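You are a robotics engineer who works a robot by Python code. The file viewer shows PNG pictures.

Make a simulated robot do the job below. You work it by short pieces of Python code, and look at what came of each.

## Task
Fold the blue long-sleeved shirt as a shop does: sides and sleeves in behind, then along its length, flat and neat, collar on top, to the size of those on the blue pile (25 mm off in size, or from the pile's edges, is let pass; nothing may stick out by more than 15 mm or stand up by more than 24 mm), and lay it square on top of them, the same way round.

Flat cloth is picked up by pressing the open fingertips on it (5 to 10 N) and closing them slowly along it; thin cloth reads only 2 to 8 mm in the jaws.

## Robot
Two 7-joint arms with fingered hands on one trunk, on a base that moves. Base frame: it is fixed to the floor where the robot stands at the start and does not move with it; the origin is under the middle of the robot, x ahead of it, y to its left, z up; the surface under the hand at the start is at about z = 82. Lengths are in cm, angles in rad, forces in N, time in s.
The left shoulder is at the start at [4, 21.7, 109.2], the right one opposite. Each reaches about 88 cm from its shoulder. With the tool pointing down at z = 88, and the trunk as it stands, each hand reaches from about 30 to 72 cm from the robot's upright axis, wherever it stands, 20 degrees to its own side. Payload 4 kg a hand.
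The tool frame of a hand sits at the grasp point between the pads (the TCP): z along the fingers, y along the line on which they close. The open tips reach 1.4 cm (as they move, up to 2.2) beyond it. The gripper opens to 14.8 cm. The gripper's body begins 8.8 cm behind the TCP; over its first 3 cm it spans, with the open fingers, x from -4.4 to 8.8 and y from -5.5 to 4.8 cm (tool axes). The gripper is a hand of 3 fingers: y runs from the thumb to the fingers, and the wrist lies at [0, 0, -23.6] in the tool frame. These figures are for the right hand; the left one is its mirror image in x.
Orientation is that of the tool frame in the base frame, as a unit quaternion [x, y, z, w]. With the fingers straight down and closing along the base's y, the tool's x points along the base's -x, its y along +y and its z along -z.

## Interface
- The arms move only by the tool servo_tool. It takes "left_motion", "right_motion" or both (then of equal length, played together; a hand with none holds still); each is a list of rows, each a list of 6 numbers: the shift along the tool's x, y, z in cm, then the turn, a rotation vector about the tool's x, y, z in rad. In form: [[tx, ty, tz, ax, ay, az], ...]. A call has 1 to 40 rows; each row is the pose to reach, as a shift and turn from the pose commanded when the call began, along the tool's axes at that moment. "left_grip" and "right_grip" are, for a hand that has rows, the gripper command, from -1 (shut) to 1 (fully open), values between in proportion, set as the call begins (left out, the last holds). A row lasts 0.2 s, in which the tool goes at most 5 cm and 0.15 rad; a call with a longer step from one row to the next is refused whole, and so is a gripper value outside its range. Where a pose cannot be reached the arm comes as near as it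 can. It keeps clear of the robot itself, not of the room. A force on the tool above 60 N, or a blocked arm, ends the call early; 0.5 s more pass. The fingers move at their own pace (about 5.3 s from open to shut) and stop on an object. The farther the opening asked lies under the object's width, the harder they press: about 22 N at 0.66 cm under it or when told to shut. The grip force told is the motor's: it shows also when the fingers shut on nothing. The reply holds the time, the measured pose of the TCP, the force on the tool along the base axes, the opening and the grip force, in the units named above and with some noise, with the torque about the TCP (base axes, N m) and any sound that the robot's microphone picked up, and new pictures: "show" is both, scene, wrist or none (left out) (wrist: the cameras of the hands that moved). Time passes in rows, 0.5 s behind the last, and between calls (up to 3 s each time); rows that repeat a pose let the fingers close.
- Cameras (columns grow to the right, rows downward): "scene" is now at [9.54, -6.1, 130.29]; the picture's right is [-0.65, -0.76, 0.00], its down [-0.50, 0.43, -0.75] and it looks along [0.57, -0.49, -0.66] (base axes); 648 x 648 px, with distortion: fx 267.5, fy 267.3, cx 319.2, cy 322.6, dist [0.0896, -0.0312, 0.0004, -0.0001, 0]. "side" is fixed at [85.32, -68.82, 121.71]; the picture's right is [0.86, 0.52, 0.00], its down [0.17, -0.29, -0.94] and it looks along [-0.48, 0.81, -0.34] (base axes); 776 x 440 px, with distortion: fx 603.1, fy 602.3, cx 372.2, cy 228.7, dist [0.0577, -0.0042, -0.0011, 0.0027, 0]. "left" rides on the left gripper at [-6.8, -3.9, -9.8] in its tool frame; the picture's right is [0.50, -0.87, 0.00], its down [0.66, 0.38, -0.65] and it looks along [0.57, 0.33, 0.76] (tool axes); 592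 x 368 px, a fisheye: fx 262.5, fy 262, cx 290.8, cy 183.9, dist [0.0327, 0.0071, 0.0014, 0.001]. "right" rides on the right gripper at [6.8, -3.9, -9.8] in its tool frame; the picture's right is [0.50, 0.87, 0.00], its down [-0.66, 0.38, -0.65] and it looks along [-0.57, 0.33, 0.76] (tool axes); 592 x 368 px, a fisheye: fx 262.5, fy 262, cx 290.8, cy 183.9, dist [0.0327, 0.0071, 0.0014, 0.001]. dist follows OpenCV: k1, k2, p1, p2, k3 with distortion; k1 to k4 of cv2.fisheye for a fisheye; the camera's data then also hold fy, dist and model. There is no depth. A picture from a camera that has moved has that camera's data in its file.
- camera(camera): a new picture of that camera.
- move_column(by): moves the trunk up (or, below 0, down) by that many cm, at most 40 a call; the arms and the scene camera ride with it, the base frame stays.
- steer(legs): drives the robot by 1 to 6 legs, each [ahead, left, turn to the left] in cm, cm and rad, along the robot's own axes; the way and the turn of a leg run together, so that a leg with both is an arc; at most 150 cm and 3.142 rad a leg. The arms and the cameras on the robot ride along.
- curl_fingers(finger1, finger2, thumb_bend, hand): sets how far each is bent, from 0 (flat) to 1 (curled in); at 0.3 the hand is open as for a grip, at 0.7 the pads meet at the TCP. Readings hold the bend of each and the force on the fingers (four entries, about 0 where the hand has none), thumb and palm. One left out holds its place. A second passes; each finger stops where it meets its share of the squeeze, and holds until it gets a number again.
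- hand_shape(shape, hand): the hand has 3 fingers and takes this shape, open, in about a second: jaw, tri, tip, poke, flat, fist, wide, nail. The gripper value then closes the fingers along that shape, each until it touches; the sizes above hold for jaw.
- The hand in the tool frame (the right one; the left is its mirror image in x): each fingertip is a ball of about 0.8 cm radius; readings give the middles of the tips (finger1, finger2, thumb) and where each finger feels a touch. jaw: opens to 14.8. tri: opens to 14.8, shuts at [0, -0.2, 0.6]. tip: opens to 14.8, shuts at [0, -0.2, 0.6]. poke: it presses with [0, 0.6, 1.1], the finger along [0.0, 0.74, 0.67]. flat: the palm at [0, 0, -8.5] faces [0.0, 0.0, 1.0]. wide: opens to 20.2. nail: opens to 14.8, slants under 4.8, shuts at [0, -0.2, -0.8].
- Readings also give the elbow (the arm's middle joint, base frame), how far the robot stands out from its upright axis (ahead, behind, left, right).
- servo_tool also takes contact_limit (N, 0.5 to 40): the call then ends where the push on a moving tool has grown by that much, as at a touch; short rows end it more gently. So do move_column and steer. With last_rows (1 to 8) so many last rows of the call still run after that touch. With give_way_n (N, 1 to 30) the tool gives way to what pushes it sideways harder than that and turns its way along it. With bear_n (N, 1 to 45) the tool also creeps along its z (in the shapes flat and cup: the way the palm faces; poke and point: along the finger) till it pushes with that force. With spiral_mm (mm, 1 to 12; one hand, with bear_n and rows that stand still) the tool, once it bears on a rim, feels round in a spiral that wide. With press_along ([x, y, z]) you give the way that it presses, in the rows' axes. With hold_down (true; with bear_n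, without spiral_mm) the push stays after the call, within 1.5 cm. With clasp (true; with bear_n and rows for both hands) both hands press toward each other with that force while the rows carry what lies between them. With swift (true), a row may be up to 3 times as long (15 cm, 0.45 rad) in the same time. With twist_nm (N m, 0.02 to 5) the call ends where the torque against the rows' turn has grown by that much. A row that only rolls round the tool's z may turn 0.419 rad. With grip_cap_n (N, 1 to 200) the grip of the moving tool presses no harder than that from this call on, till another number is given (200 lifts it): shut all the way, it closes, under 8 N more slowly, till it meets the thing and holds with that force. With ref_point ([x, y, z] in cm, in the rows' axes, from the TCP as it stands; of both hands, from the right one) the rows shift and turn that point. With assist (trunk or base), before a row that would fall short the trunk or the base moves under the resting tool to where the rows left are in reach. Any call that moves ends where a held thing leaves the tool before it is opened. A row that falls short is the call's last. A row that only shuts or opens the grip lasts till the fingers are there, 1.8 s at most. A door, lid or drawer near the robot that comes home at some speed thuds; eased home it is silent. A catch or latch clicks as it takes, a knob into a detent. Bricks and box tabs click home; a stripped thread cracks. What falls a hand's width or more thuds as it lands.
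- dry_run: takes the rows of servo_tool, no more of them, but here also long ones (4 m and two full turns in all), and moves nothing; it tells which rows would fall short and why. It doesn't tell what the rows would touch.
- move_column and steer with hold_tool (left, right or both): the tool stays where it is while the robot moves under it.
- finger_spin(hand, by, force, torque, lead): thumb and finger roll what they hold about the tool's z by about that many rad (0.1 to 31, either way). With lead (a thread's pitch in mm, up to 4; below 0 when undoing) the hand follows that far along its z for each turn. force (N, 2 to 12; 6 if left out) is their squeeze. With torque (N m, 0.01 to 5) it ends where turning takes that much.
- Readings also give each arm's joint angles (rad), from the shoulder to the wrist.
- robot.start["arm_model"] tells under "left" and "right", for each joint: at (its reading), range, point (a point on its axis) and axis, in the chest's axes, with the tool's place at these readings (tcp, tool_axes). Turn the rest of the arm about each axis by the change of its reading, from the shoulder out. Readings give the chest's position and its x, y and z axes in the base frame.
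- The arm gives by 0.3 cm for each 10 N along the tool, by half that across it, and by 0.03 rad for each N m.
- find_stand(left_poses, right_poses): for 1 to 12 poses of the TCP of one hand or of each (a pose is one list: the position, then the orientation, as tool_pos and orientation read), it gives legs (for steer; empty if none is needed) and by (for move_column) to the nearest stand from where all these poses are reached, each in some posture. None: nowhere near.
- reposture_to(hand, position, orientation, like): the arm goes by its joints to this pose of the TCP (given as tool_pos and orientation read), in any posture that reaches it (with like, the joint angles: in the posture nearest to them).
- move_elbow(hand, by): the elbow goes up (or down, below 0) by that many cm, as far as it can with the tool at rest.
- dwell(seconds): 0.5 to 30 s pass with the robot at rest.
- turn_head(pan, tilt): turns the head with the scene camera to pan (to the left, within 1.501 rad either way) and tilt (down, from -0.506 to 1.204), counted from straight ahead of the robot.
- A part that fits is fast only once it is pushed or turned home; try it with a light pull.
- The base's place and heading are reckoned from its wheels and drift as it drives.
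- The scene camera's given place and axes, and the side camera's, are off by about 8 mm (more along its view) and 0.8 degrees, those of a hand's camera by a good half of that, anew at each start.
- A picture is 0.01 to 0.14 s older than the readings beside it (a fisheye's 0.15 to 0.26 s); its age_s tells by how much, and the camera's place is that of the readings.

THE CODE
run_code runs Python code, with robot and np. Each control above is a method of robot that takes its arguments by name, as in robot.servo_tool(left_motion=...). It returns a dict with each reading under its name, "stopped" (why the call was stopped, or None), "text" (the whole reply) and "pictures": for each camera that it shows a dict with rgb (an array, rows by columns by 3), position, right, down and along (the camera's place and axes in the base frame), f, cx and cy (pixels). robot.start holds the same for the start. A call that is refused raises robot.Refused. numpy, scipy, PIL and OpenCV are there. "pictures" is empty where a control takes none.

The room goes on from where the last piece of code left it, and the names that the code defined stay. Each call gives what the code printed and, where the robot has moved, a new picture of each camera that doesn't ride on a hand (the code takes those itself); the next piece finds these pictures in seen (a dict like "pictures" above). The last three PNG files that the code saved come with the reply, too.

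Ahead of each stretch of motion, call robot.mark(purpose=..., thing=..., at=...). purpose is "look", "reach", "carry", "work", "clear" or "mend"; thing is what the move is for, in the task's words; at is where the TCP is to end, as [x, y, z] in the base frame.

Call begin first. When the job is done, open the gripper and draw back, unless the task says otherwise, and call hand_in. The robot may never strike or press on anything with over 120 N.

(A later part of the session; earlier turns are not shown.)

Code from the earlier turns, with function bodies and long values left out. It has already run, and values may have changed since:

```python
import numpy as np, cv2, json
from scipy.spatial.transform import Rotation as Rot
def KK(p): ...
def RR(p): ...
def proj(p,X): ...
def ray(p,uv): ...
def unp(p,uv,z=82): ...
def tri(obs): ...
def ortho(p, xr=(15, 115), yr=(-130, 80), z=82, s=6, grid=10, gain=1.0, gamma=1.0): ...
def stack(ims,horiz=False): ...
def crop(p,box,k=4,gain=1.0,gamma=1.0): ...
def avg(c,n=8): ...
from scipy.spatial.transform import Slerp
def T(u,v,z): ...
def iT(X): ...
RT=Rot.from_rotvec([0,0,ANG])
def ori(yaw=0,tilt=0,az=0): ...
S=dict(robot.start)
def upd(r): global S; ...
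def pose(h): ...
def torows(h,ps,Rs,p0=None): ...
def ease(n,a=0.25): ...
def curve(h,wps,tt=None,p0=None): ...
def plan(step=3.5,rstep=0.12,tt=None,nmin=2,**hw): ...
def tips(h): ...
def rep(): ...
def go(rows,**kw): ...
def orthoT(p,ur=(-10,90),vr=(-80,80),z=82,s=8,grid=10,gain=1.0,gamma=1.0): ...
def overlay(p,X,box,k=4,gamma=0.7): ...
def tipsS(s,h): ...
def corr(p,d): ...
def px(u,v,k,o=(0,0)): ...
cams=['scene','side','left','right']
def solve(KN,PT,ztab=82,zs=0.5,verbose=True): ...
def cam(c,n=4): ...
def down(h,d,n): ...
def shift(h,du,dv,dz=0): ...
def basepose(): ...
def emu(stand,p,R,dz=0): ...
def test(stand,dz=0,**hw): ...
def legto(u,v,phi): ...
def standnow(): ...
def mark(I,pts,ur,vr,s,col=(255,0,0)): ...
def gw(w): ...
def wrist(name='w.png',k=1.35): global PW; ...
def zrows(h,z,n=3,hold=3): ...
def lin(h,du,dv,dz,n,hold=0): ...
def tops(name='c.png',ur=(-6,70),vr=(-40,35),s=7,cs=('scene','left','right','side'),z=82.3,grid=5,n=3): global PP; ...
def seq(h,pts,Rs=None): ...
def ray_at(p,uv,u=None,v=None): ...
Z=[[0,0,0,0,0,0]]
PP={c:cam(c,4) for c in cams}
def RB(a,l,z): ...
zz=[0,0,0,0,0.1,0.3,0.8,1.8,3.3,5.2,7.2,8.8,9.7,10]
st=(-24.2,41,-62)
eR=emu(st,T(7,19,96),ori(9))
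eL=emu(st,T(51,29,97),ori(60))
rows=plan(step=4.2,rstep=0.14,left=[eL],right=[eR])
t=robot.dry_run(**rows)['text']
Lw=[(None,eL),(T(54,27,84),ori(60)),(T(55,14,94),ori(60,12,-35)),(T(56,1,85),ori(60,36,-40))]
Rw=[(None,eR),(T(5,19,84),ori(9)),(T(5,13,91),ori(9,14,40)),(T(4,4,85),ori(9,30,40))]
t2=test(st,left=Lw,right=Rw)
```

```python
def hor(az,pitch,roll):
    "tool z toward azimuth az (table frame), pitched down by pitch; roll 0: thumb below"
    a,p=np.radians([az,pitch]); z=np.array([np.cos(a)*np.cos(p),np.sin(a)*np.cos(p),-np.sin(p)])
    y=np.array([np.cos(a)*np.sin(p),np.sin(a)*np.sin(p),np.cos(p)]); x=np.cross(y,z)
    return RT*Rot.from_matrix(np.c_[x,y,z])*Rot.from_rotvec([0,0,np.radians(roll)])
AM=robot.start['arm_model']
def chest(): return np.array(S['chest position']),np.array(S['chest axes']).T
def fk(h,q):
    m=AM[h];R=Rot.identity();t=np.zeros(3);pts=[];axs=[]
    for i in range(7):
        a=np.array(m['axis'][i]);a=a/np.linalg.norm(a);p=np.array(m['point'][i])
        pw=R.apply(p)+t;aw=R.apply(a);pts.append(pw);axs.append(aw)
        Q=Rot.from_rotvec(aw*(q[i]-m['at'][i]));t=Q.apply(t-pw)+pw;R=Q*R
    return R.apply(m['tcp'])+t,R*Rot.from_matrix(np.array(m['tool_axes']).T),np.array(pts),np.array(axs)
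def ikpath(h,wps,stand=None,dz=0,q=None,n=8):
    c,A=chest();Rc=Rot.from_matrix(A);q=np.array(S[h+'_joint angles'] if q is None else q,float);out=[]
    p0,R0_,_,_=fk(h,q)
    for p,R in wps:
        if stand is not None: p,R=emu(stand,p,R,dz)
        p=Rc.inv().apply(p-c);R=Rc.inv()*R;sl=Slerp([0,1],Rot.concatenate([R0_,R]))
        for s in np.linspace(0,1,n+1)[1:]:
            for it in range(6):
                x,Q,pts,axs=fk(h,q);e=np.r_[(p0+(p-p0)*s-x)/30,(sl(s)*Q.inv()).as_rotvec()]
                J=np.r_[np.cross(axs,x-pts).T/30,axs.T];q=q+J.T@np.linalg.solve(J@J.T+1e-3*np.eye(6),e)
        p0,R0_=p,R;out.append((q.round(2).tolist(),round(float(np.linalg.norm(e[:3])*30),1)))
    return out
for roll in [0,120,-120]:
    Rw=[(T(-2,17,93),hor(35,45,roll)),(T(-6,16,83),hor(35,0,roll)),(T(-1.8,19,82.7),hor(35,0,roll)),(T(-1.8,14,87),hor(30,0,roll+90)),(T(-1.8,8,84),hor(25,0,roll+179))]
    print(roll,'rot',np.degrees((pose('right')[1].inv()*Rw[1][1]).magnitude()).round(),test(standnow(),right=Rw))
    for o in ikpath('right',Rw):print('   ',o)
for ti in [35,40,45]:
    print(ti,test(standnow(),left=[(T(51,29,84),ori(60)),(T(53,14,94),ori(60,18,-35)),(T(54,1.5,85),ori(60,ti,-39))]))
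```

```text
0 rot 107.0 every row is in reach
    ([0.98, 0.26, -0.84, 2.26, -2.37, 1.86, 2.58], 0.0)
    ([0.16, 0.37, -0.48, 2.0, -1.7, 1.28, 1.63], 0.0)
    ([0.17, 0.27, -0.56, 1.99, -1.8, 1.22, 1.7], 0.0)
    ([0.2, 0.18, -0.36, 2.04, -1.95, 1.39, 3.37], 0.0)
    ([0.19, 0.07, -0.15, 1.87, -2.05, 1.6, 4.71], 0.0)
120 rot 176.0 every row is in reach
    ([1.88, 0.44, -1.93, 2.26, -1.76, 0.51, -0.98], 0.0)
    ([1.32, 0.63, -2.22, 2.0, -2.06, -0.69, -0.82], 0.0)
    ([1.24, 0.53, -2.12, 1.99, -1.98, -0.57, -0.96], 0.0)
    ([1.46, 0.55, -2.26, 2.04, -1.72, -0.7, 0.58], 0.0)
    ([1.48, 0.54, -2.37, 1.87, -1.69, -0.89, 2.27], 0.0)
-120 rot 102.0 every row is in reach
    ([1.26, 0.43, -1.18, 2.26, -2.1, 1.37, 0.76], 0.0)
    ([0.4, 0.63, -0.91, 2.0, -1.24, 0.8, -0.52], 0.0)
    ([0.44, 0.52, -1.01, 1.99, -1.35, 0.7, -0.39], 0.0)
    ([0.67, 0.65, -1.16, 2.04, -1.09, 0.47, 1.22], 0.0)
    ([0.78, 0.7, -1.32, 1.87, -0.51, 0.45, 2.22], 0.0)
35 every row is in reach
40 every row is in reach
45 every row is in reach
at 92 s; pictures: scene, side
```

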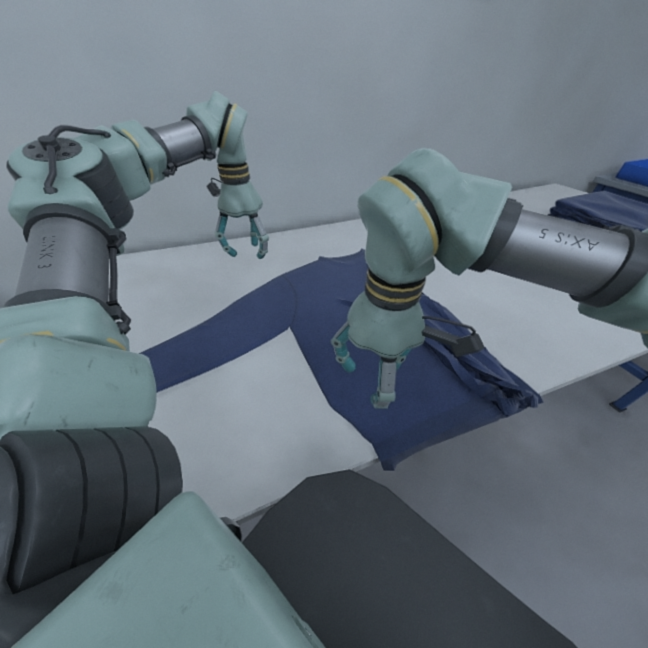

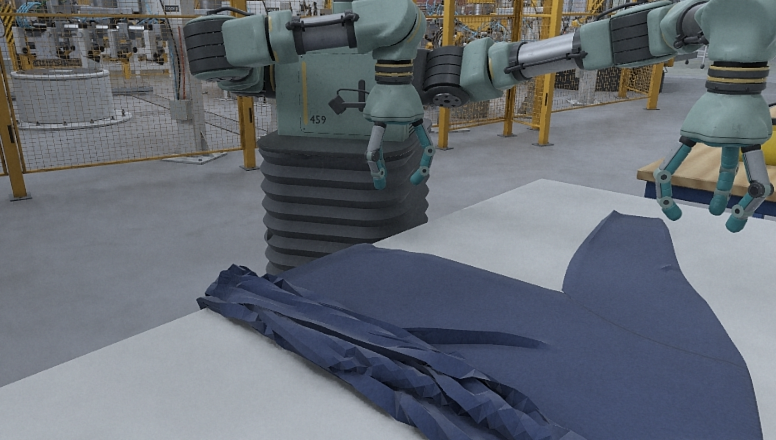

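```python
Rw=[(T(-2.5,17,93),hor(35,45,-120)),(T(-6,16,83),hor(35,0,-120))]
Lw=[(T(50.7,29.4,92),ori(60)),(T(51,29,85),ori(60))]
rows=plan(step=3,rstep=0.12,tt=[0.55,1],left=Lw,right=Rw)
t=robot.dry_run(**rows)['text'];print(len(rows['left_motion']),t[:200])
if 'every row' in t:
    go(rows,left_grip=gw(5.5),right_grip=gw(5.0));rep();wrist()
    PP={c:cam(c,4) for c in cams}
    stack([crop(PP['scene'],(330,400,480,520),5,gamma=0.7,gain=1.2),crop(PP['side'],(290,200,440,320),5,gamma=0.7,gain=1.2)],True).save('a.png')
```

```text
23 every row is in reach
left fingertips at the last pose, as now bent (base frame): [[84.2, 18.8, 84.4], [79.9, 13.9, 84.4], [86.2, 12.5, 84.5]]
right fingertips at the last pose, as now bent (base fram
t 97.2 stopped None base [10.52, 43.62, -1.26] chest z 109.09
left uvz [50.97 28.99 85.  ] F [-0.7, -0.2, 0.6] w 5.45 gf 0.0 ff [0.0, 0.0, 0.0, 0.0, 0.0, 0.1] q [ 1.81  1.14 -2.02  1.02 -1.89  1.71 -0.14] elb [ 31.  49. 112.]
   tips [[50.92, 32.55, 84.46], [47.91, 27.33, 84.46], [53.99, 27.16, 84.37]]
right uvz [-5.97 16.   82.96] F [-2.3, 1.5, 0.4] w 5.08 gf 0.0 ff [0.0, 0.1, 0.1, 0.1, 0.1, 0.1] q [ 0.38  0.61 -0.89  2.02 -1.29  0.82 -0.49] elb [-53.   7.  81.]
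   tips [[-5.49, 16.4, 79.71], [-7.03, 18.64, 84.64], [-3.82, 14.02, 84.54]]
at 97 s; pictures: scene, side, w.png, a.png
```

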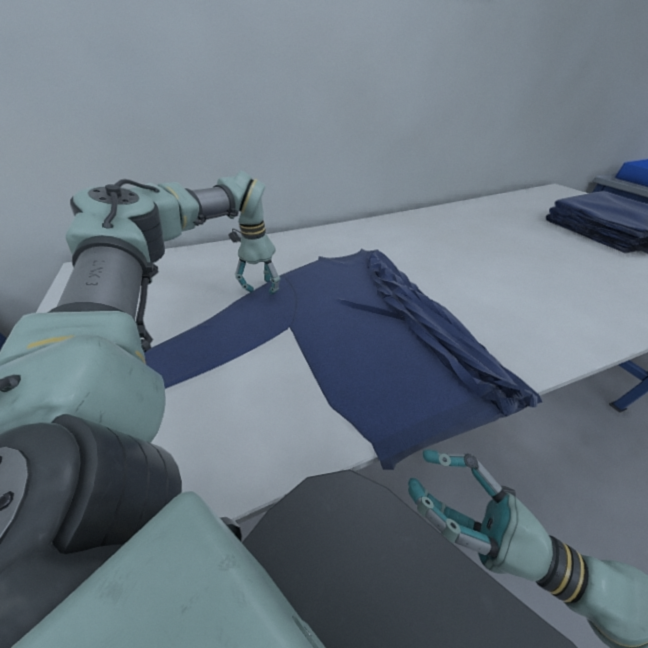

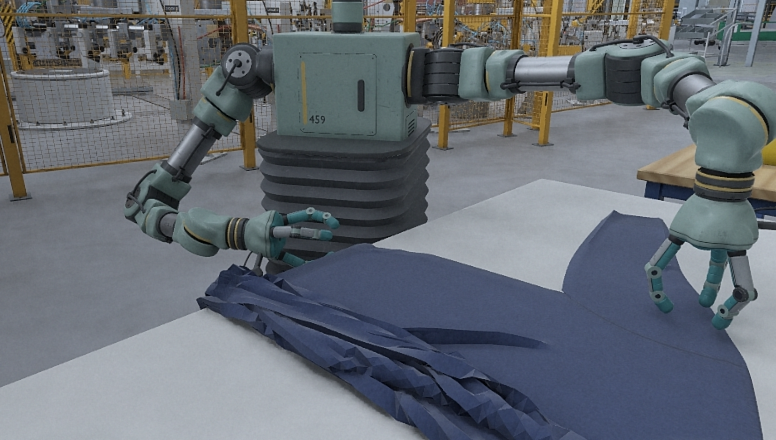

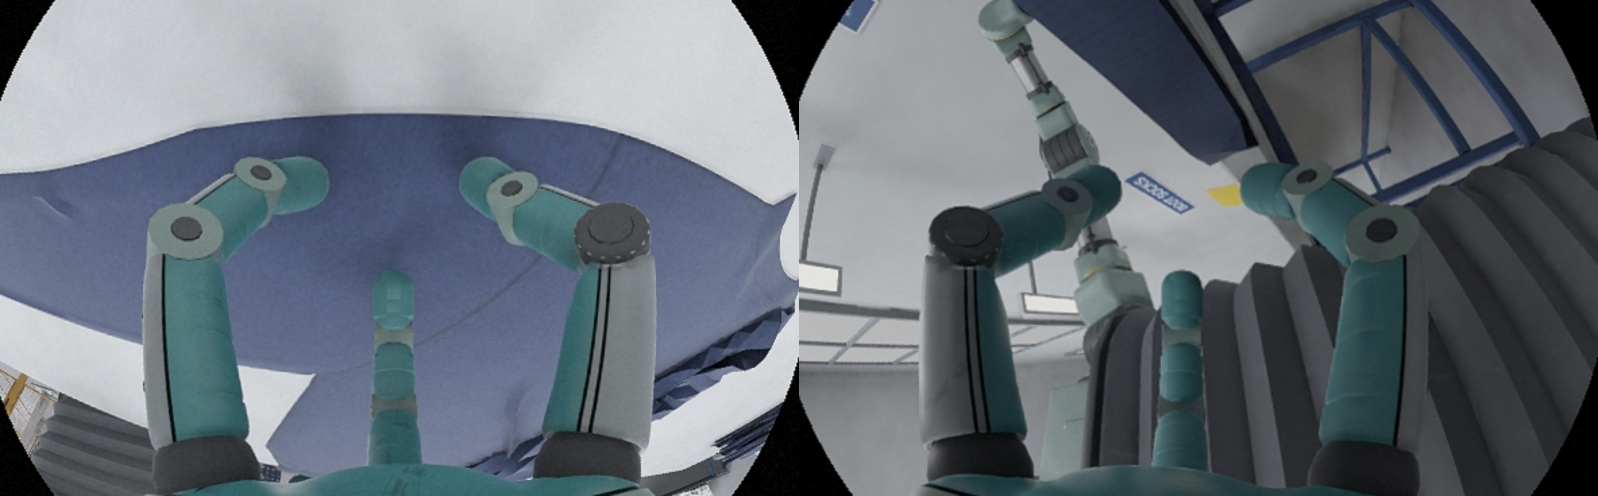

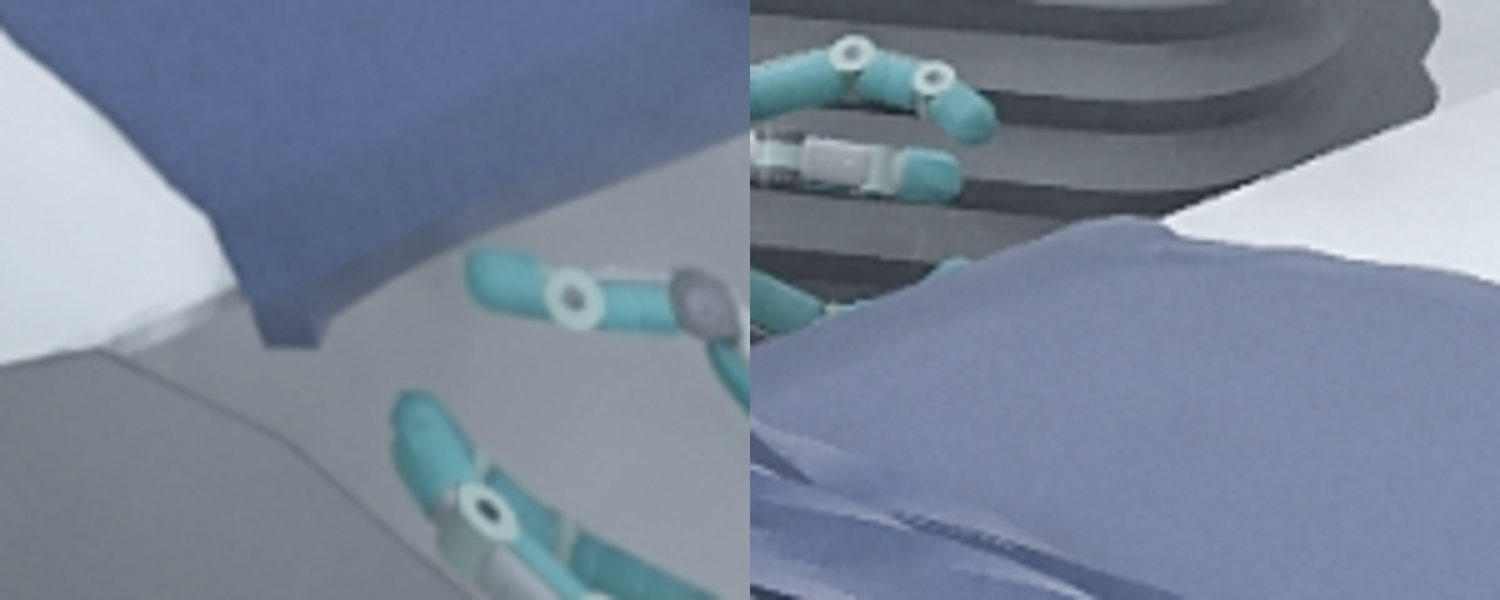

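```python
crop(PP['right'],(200,0,420,180),6,gamma=0.5,gain=1.3).save('a.png')
print(iT(PP['right']['position']),iT(PP['scene']['position']))
print(iT(unp(PP['scene'],[px(120,345,5,(330,400)),px(235,288,5,(330,400)),(560,385),(645,353)],82)).round(2))
```

```text
[-10.46710499   4.93621959  78.58643865] [-14.52448236  36.0553562  128.62585312]
[[ -0.84  25.22  82.  ]
 [ -0.58  20.92  82.  ]
 [ -0.28 -19.93  82.  ]
 [ -0.36 -44.66  82.  ]]
at 97 s; pictures: a.png
```

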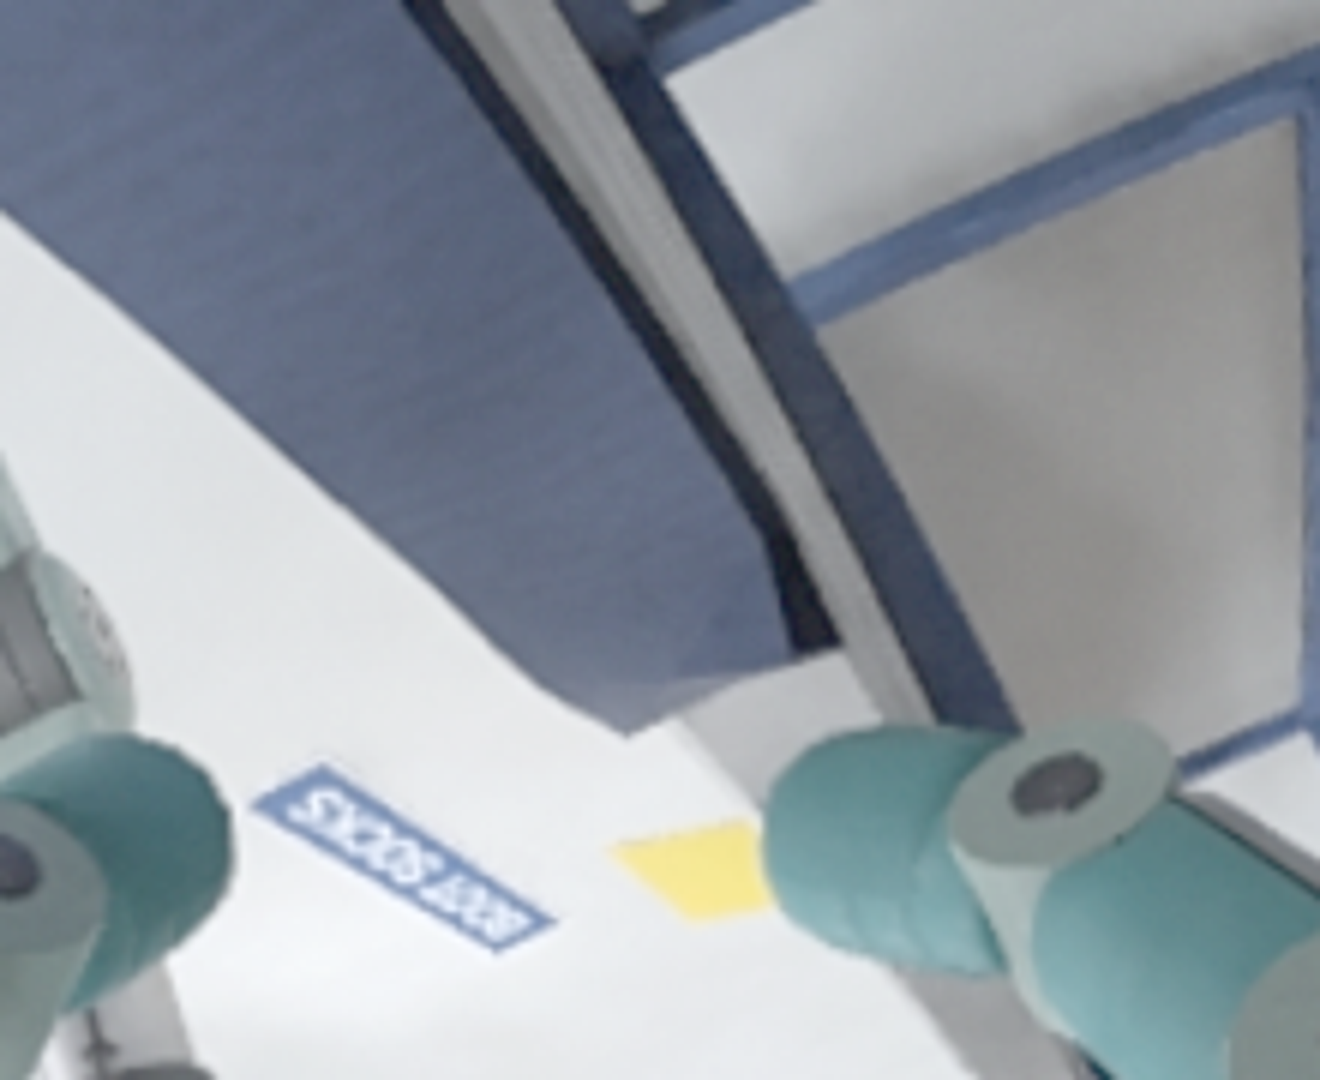

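```python
pr=PP['right'];pc=PP['scene'];f=lambda a,b:px(a,b,6,(200,0));g=lambda a,b:px(a,b,5,(330,400))
for a,b in [((790,655),(320,348)),((840,645),(320,348)),((840,645),(262,345)),((790,655),(262,345)),((625,737),(262,345)),((625,737),(212,218))]:
    X,e=tri([(pr,f(*a)),(pc,g(*b))]);print(a,b,iT(X).round(2),e)
print('top edge',iT(unp(pr,[f(682,718),f(760,815),f(890,975),f(978,1078)],82)).round(2).tolist())
for u in [0,-0.3]:print('bottom edge',[ray_at(pr,f(a,b),u=u).tolist() for a,b in [(848,655),(885,718)]])
for u in [-0.5,-1,-1.5,-2]:print(u,'hem',[ray_at(pr,f(a,b),u=u).tolist() for a,b in [(405,5),(765,540),(445,5),(790,530),(0,210),(500,650)]])
```

```text
(790, 655) (320, 348) [-2.59 18.55 79.78] [array([-1.3, -1.2]), array([-0. ,  0.7])]
(840, 645) (320, 348) [-2.61 18.48 79.35] [array([-3.2, -2.9]), array([-0. ,  1.7])]
(840, 645) (262, 345) [-1.78 20.19 79.38] [array([-1.4, -1.3]), array([-0. ,  0.8])]
(790, 655) (262, 345) [-1.76 20.25 79.87] [array([0.5, 0.4]), array([ 0. , -0.3])]
(625, 737) (262, 345) [-1.95 20.65 81.85] [array([4.6, 4. ]), array([ 0.3, -3. ])]
(625, 737) (212, 218) [ 0.27 21.61 82.91] [array([-12.4,  -9.4]), array([-1.1,  7.9])]
top edge [[0.48, 24.38, 82.0], [0.18, 27.81, 82.0], [-0.29, 36.79, 82.0], [-0.37, 48.52, 82.0]]
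bottom edge [[0.0, 23.96, 79.47], [0.0, 26.18, 79.47]]
bottom edge [[-0.3, 23.41, 79.45], [-0.3, 25.58, 79.44]]
-0.5 hem [[-0.5, 11.57, 79.56], [-0.5, 19.82, 79.57], [-0.5, 11.74, 79.34], [-0.5, 19.86, 79.28], [-0.5, 11.07, 82.76], [-0.5, 19.35, 82.75]]
-1 hem [[-1.0, 11.23, 79.52], [-1.0, 19.07, 79.52], [-1.0, 11.4, 79.3], [-1.0, 19.11, 79.24], [-1.0, 10.76, 82.55], [-1.0, 18.63, 82.54]]
-1.5 hem [[-1.5, 10.9, 79.47], [-1.5, 18.33, 79.47], [-1.5, 11.06, 79.26], [-1.5, 18.36, 79.21], [-1.5, 10.46, 82.34], [-1.5, 17.91, 82.33]]
-2 hem [[-2.0, 10.57, 79.42], [-2.0, 17.58, 79.42], [-2.0, 10.72, 79.22], [-2.0, 17.61, 79.17], [-2.0, 10.15, 82.13], [-2.0, 17.18, 82.12]]
at 97 s; pictures: none, as the robot has not moved
```

```python
robot.mark(purpose='work',thing="shirt's left shoulder: pinch it up",at=T(50.5,28,83.6).round(1).tolist())
go({'left_motion':Z*8},bear_n=7);rep()
go({'left_motion':lin('left',-0.5,-1.0,0,9,3)},bear_n=7,left_grip=-1,grip_cap_n=12);rep()
robot.mark(purpose='reach',thing="shirt's left hem corner",at=T(-1.9,18.7,84).round(1).tolist())
Rg=hor(35,0,-120)
pts=[(-6,16,82.8),(-6,16,82.6),(-5.8,16.1,82.5),(-5.3,16.4,82.5),(-4.5,16.9,82.5),(-3.6,17.4,82.5),(-2.7,17.9,82.5),(-1.9,18.4,82.5),(-1.4,18.65,82.5),(-1.3,18.7,82.55),(-1.35,18.7,82.7),(-1.65,18.7,83.15),(-1.9,18.7,83.7),(-1.95,18.7,84.0)]
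go({'right_motion':torows('right',[T(*p) for p in pts],[Rg]*len(pts))},right_grip=gw(7.4));rep();wrist()
```

```text
t 99.0 stopped None base [10.52, 43.62, -1.26] chest z 109.1
left uvz [50.93 28.99 83.6 ] F [0.2, 0.6, 6.9] w 5.5 gf 0.1 ff [0.0, 0.0, 0.0, 0.1, 0.0, 0.0] q [ 1.77  1.13 -2.    1.01 -1.87  1.67 -0.13] elb [ 31.  49. 112.]
   tips [[51.03, 32.51, 82.89], [47.87, 27.33, 83.07], [53.95, 27.16, 82.97]]
right uvz [-6.08 16.03 82.99] F [-2.0, 1.5, 0.5] w 5.08 gf 0.0 ff [0.0, 0.0, 0.0, 0.0, 0.0, 0.1] q [ 0.38  0.61 -0.89  2.02 -1.29  0.82 -0.49] elb [-53.   7.  81.]
   tips [[-5.59, 16.43, 79.74], [-7.15, 18.66, 84.67], [-3.93, 14.05, 84.57]]
t 102.0 stopped None base [10.52, 43.62, -1.26] chest z 109.09
left uvz [50.4  27.85 83.58] F [-0.5, 0.5, 6.1] w 0.77 gf 12.4 ff [0.0, 0.0, 0.0, 0.0, 0.0, 0.1] q [ 1.76  1.12 -2.    1.03 -1.87  1.67 -0.1 ] elb [ 31.  48. 112.]
   tips [[50.41, 29.13, 83.06], [49.24, 27.34, 83.11], [51.07, 27.47, 83.1]]
right uvz [-6.04 16.01 82.99] F [-1.9, 1.6, 0.4] w 5.08 gf 0.0 ff [0.0, 0.0, 0.0, 0.1, 0.0, 0.1] q [ 0.38  0.61 -0.89  2.02 -1.29  0.82 -0.49] elb [-53.   7.  81.]
   tips [[-5.56, 16.41, 79.74], [-7.1, 18.65, 84.67], [-3.89, 14.02, 84.57]]
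t 105.4 stopped None base [10.52, 43.62, -1.26] chest z 109.09
left uvz [50.4  27.85 83.58] F [-0.8, 0.5, 6.2] w 0.77 gf 12.2 ff [0.0, 0.0, 0.1, 0.1, 0.0, 0.1] q [ 1.76  1.12 -2.    1.03 -1.87  1.67 -0.1 ] elb [ 31.  49. 112.]
   tips [[50.41, 29.13, 83.06], [49.24, 27.34, 83.11], [51.07, 27.47, 83.1]]
right uvz [-1.97 18.7  83.97] F [-1.8, 1.3, -1.2] w 7.48 gf 0.0 ff [1.4, 0.1, 0.0, 0.1, 0.0, 0.1] q [ 0.44  0.52 -0.98  2.03 -1.42  0.71 -0.31] elb [-49.   6.  80.]
   tips [[-1.41, 18.97, 79.27], [-3.62, 22.15, 86.31], [0.82, 15.83, 86.18]]
at 105 s; pictures: scene, side, w.png
```

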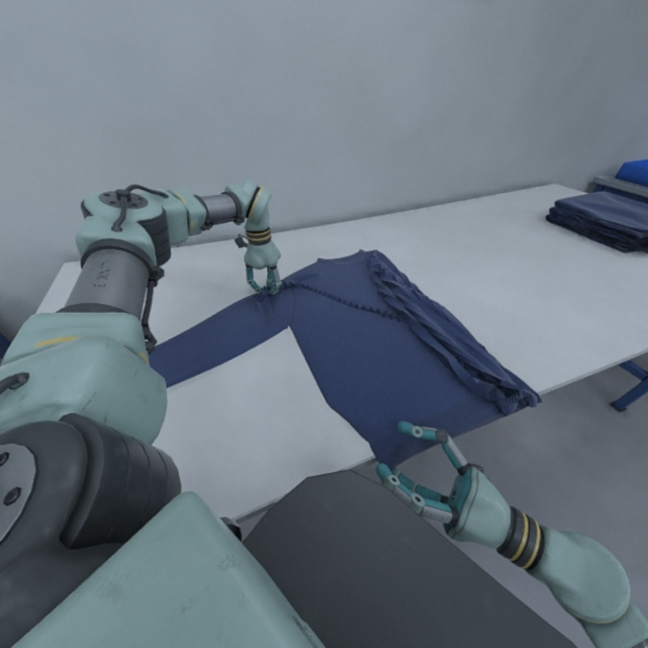

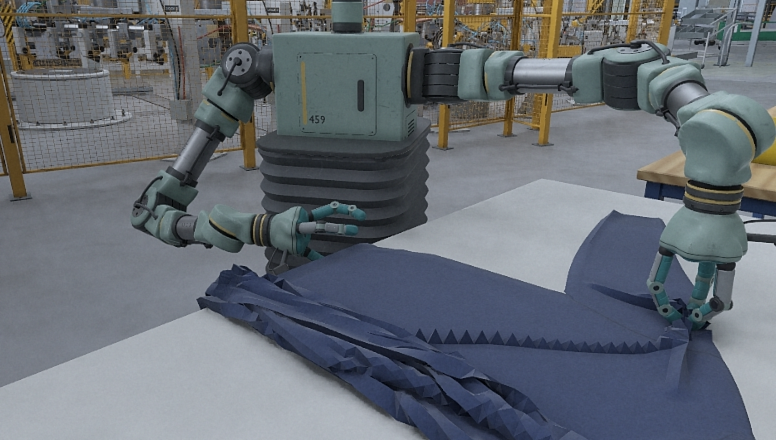

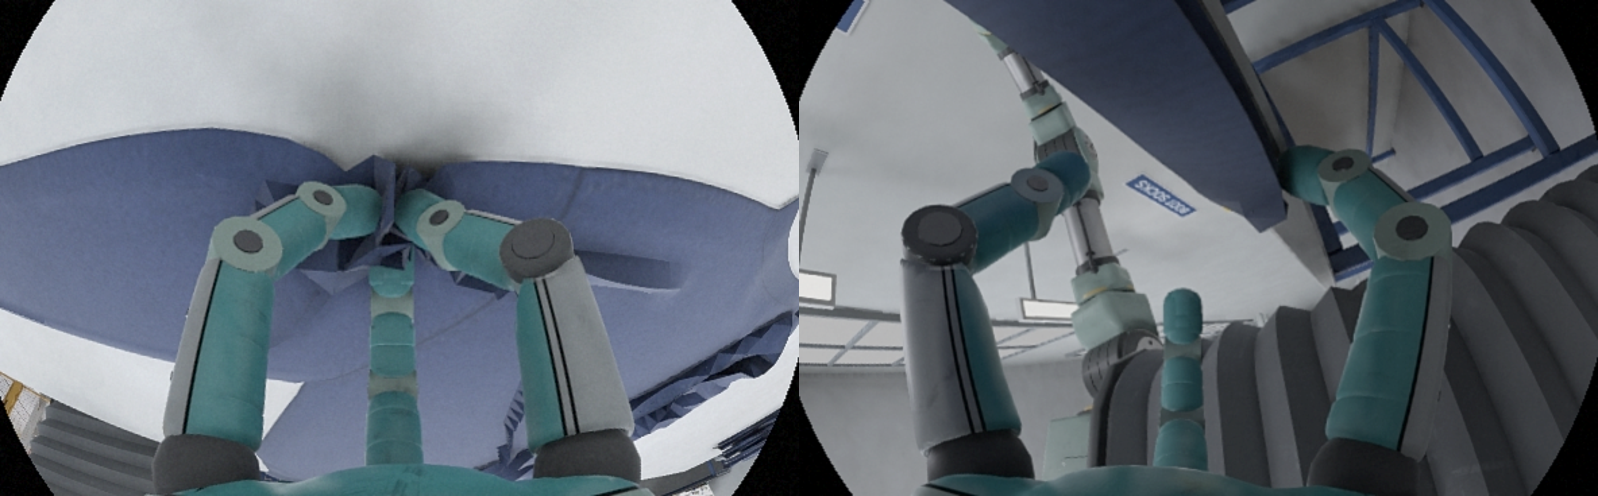

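```python
print(S['text'][S['text'].find('right_tool_pos'):][:700])
PP={c:cam(c,4) for c in ['right','scene']}
stack([crop(PP['right'],(290,60,440,210),6,gamma=0.45,gain=1.3),crop(PP['scene'],(340,400,440,500),9,gamma=0.6,gain=1.3)],True).save('a.png')
```

```text
right_tool_pos: [29.46, 15.71, 83.97]
right_orientation: [-0.317, 0.632, -0.041, 0.706]
right_ft_force: [-1.8, 1.3, -1.2]
right_moment: [0.06, -0.03, -0.28]
right_width: 7.48
right_grip_force: 0.0
right_shape: jaw
right_bend: [0.49, 0.5, 0.5]
right_finger forces: [1.4, 0.1, 0.0, 0.1, 0.0, 0.1]
right_fingertips: [[4.12, 2.26, 0.62], [-3.91, 2.1, 0.63], [0.06, -4.52, 0.64]]
right_touch: [[4.37, 2.03, 1.53], -, -]
right_joint angles: [0.445, 0.52, -0.981, 2.028, -1.417, 0.709, -0.307]
right_elbow: [-19.3, 13.0, 80.1]
right joints allow a turn about the tool's z of: [5.585, -2.618]
trunk travel left (down, up): [-26.2, 24.4]
robot x, y, heading: [10.52, 43.62, -1.26]
stands out: [56.0, 28.0, 71.
at 105 s; pictures: a.png
```

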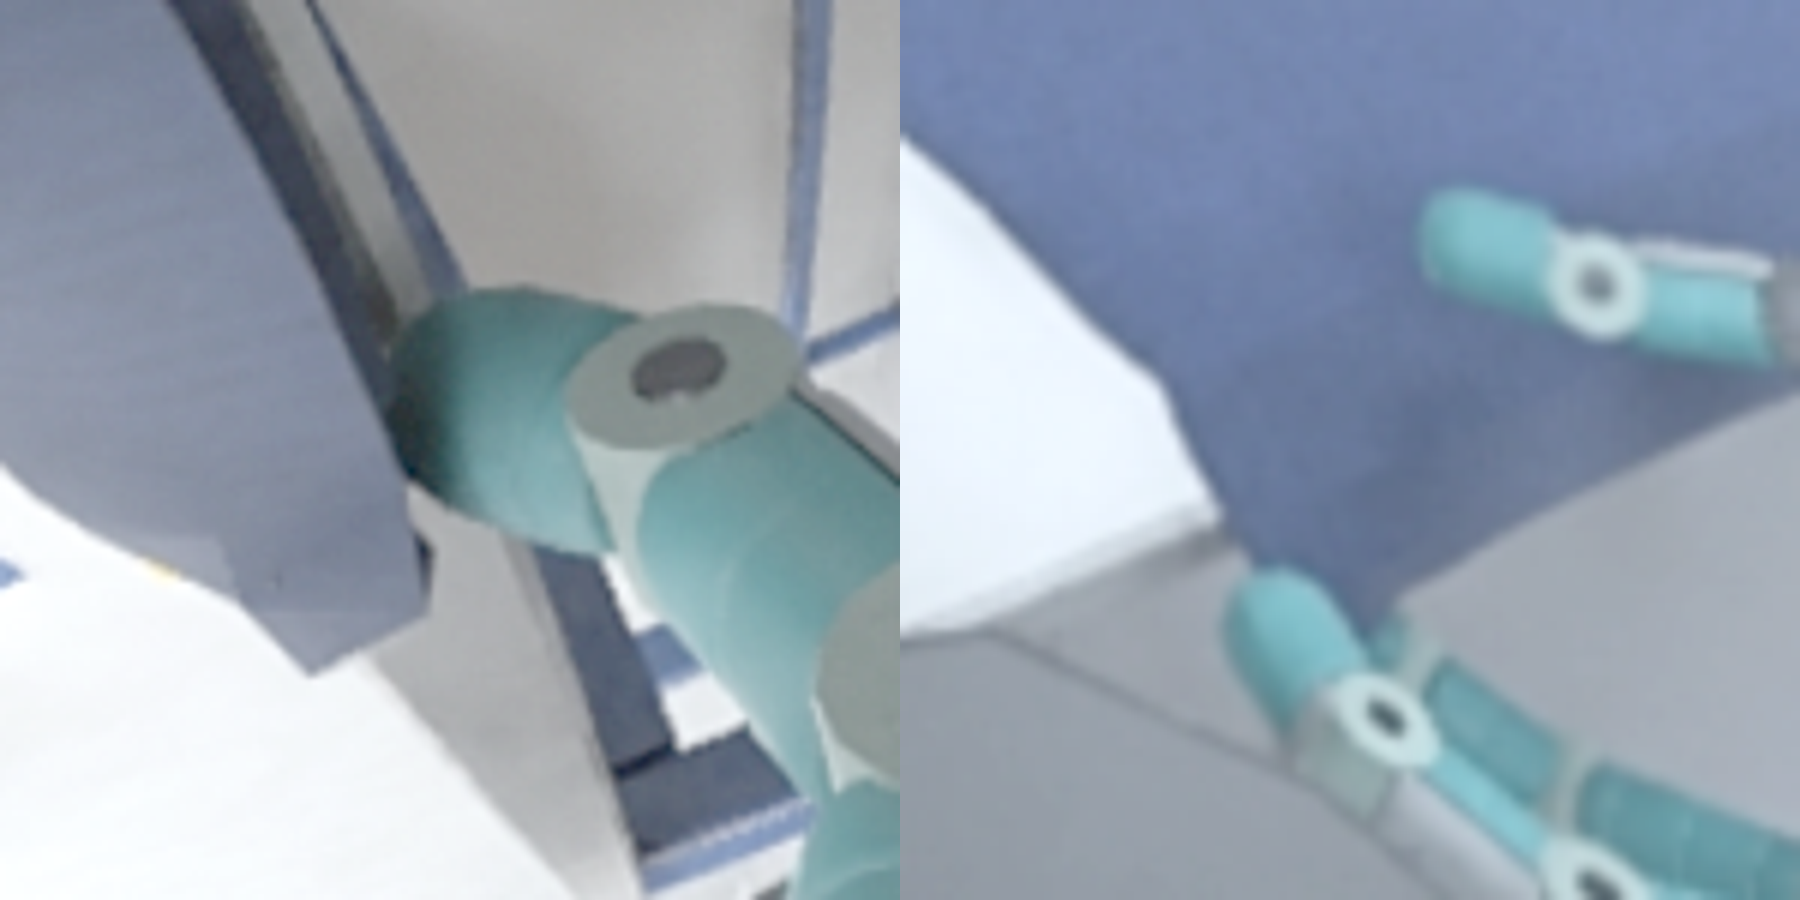

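```python
robot.mark(purpose='work',thing="shirt's left hem corner: grip it",at=T(-2,18.5,83.2).round(1).tolist())
pts=[(-2.12,18.6,84.0),(-2.18,18.55,84.0),(-2.2,18.5,84.0),(-2.2,18.5,84.0),(-2.2,18.5,84.0),(-2.2,18.5,83.95),(-2.2,18.5,83.85),(-2.2,18.5,83.7),(-2.2,18.5,83.55),(-2.15,18.5,83.4),(-2.1,18.5,83.3),(-2.05,18.5,83.2)]+[(-2.0,18.5,83.2)]*3
go({'right_motion':torows('right',[T(*p) for p in pts],[Rg]*len(pts))},right_grip=-1,grip_cap_n=15);rep();wrist()
PP={c:cam(c,4) for c in ['right','scene']}
stack([crop(PP['right'],(220,80,370,230),6,gamma=0.45,gain=1.3),crop(PP['scene'],(340,400,440,500),9,gamma=0.6,gain=1.3)],True).save('a.png')
```

```text
t 109.1 stopped None base [10.52, 43.62, -1.26] chest z 109.09
left uvz [50.4  27.86 83.58] F [-0.6, 0.5, 6.1] w 0.77 gf 11.9 ff [0.1, 0.0, 0.0, 0.0, 0.0, 0.1] q [ 1.76  1.12 -2.    1.03 -1.87  1.67 -0.1 ] elb [ 31.  49. 112.]
   tips [[50.41, 29.14, 83.06], [49.24, 27.35, 83.11], [51.07, 27.48, 83.1]]
right uvz [-2.04 18.48 83.29] F [-2.5, 0.6, 0.9] w 0.62 gf 0.1 ff [0.0, 0.1, 0.0, 0.0, 0.1, 0.0] q [ 0.43  0.52 -0.98  2.   -1.4   0.72 -0.35] elb [-49.   6.  80.]
   tips [[-1.63, 18.7, 79.37], [-1.78, 19.54, 83.36], [-1.22, 18.63, 83.56]]
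at 111 s; pictures: scene, side, w.png, a.png
```

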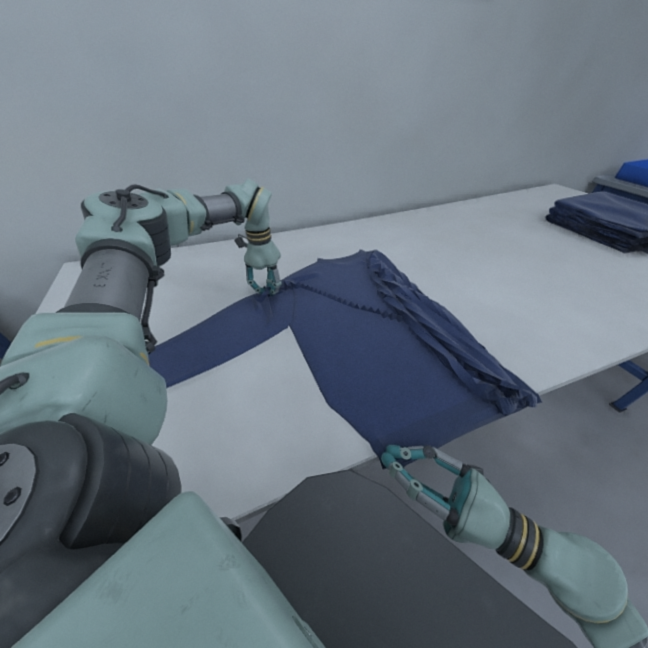

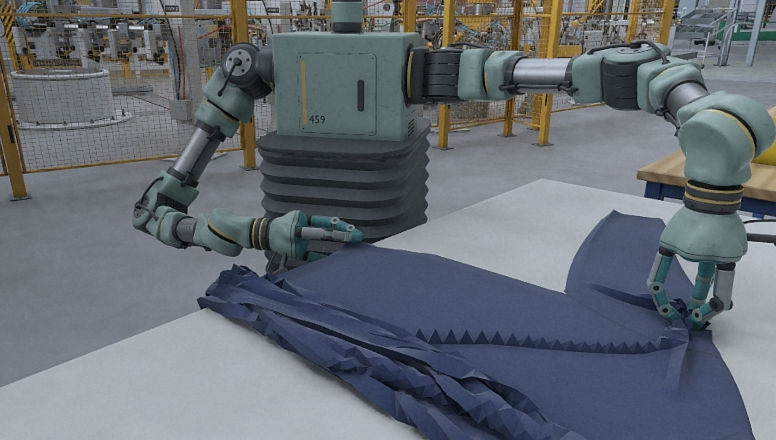

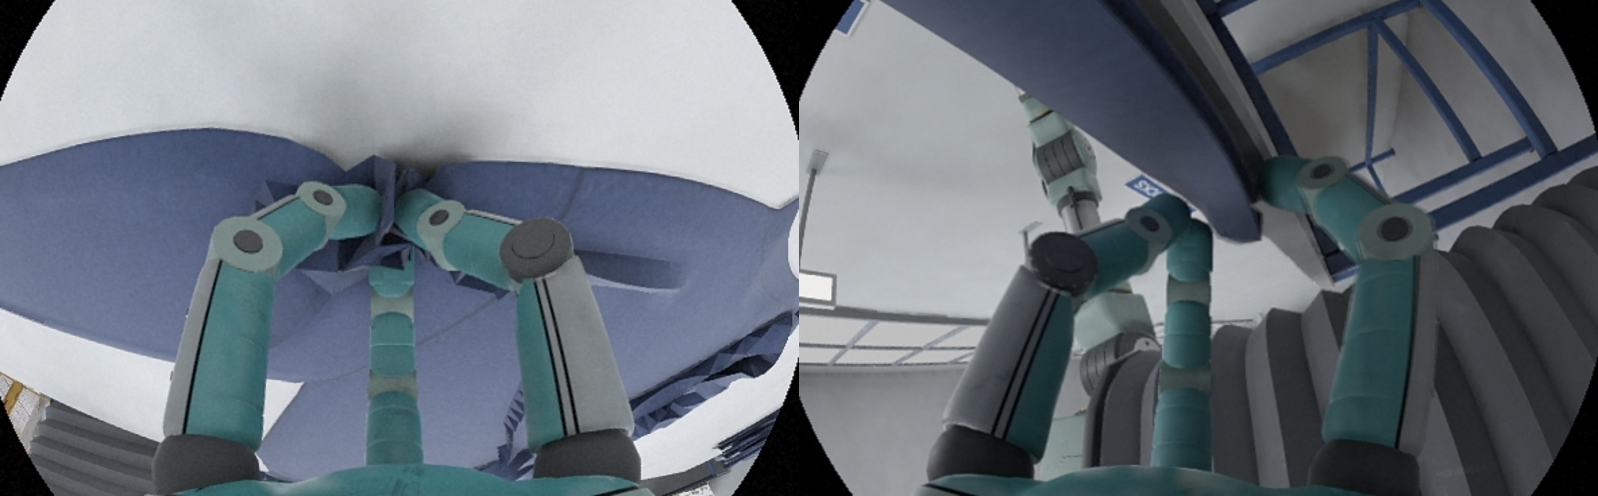

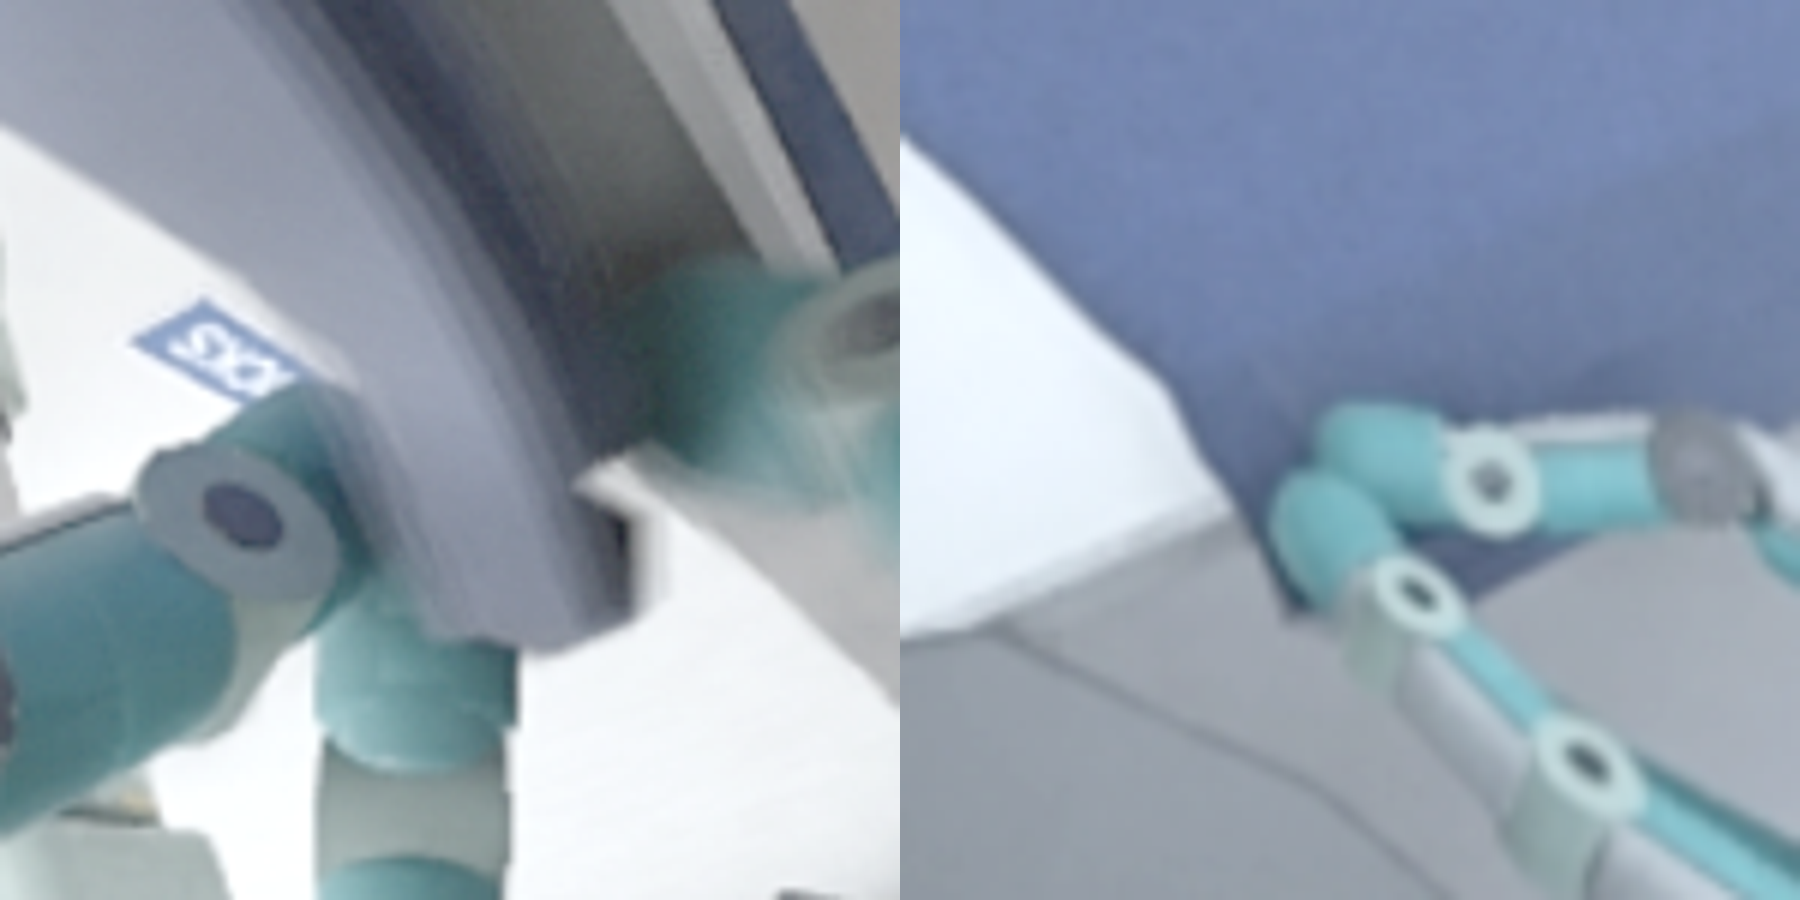

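```python
upd(robot.dwell(seconds=1.5));rep()
PP={c:cam(c,2) for c in ['right','scene']}
stack([crop(PP['right'],(220,80,370,230),6,gamma=0.45,gain=1.3),crop(PP['scene'],(340,400,440,500),9,gamma=0.6,gain=1.3)],True).save('a.png')
```

```text
t 112.5 stopped None base [10.52, 43.62, -1.26] chest z 109.1
left uvz [50.4  27.86 83.58] F [-0.4, 0.2, 5.7] w 0.77 gf 12.1 ff [0.1, 0.0, 0.0, 0.0, 0.1, 0.0] q [ 1.76  1.12 -2.    1.03 -1.87  1.67 -0.1 ] elb [ 31.  49. 112.]
   tips [[50.41, 29.14, 83.06], [49.24, 27.35, 83.11], [51.07, 27.48, 83.1]]
right uvz [-2.04 18.52 83.27] F [-4.3, 0.9, 1.8] w 0.0 gf 10.2 ff [2.1, 0.0, 0.0, 0.1, 0.1, 0.1] q [ 0.43  0.52 -0.98  2.   -1.4   0.72 -0.35] elb [-49.   6.  80.]
   tips [[-1.42, 18.92, 81.91], [-1.72, 19.63, 83.48], [-1.23, 18.67, 83.58]]
at 112 s; pictures: scene, side, a.png
```

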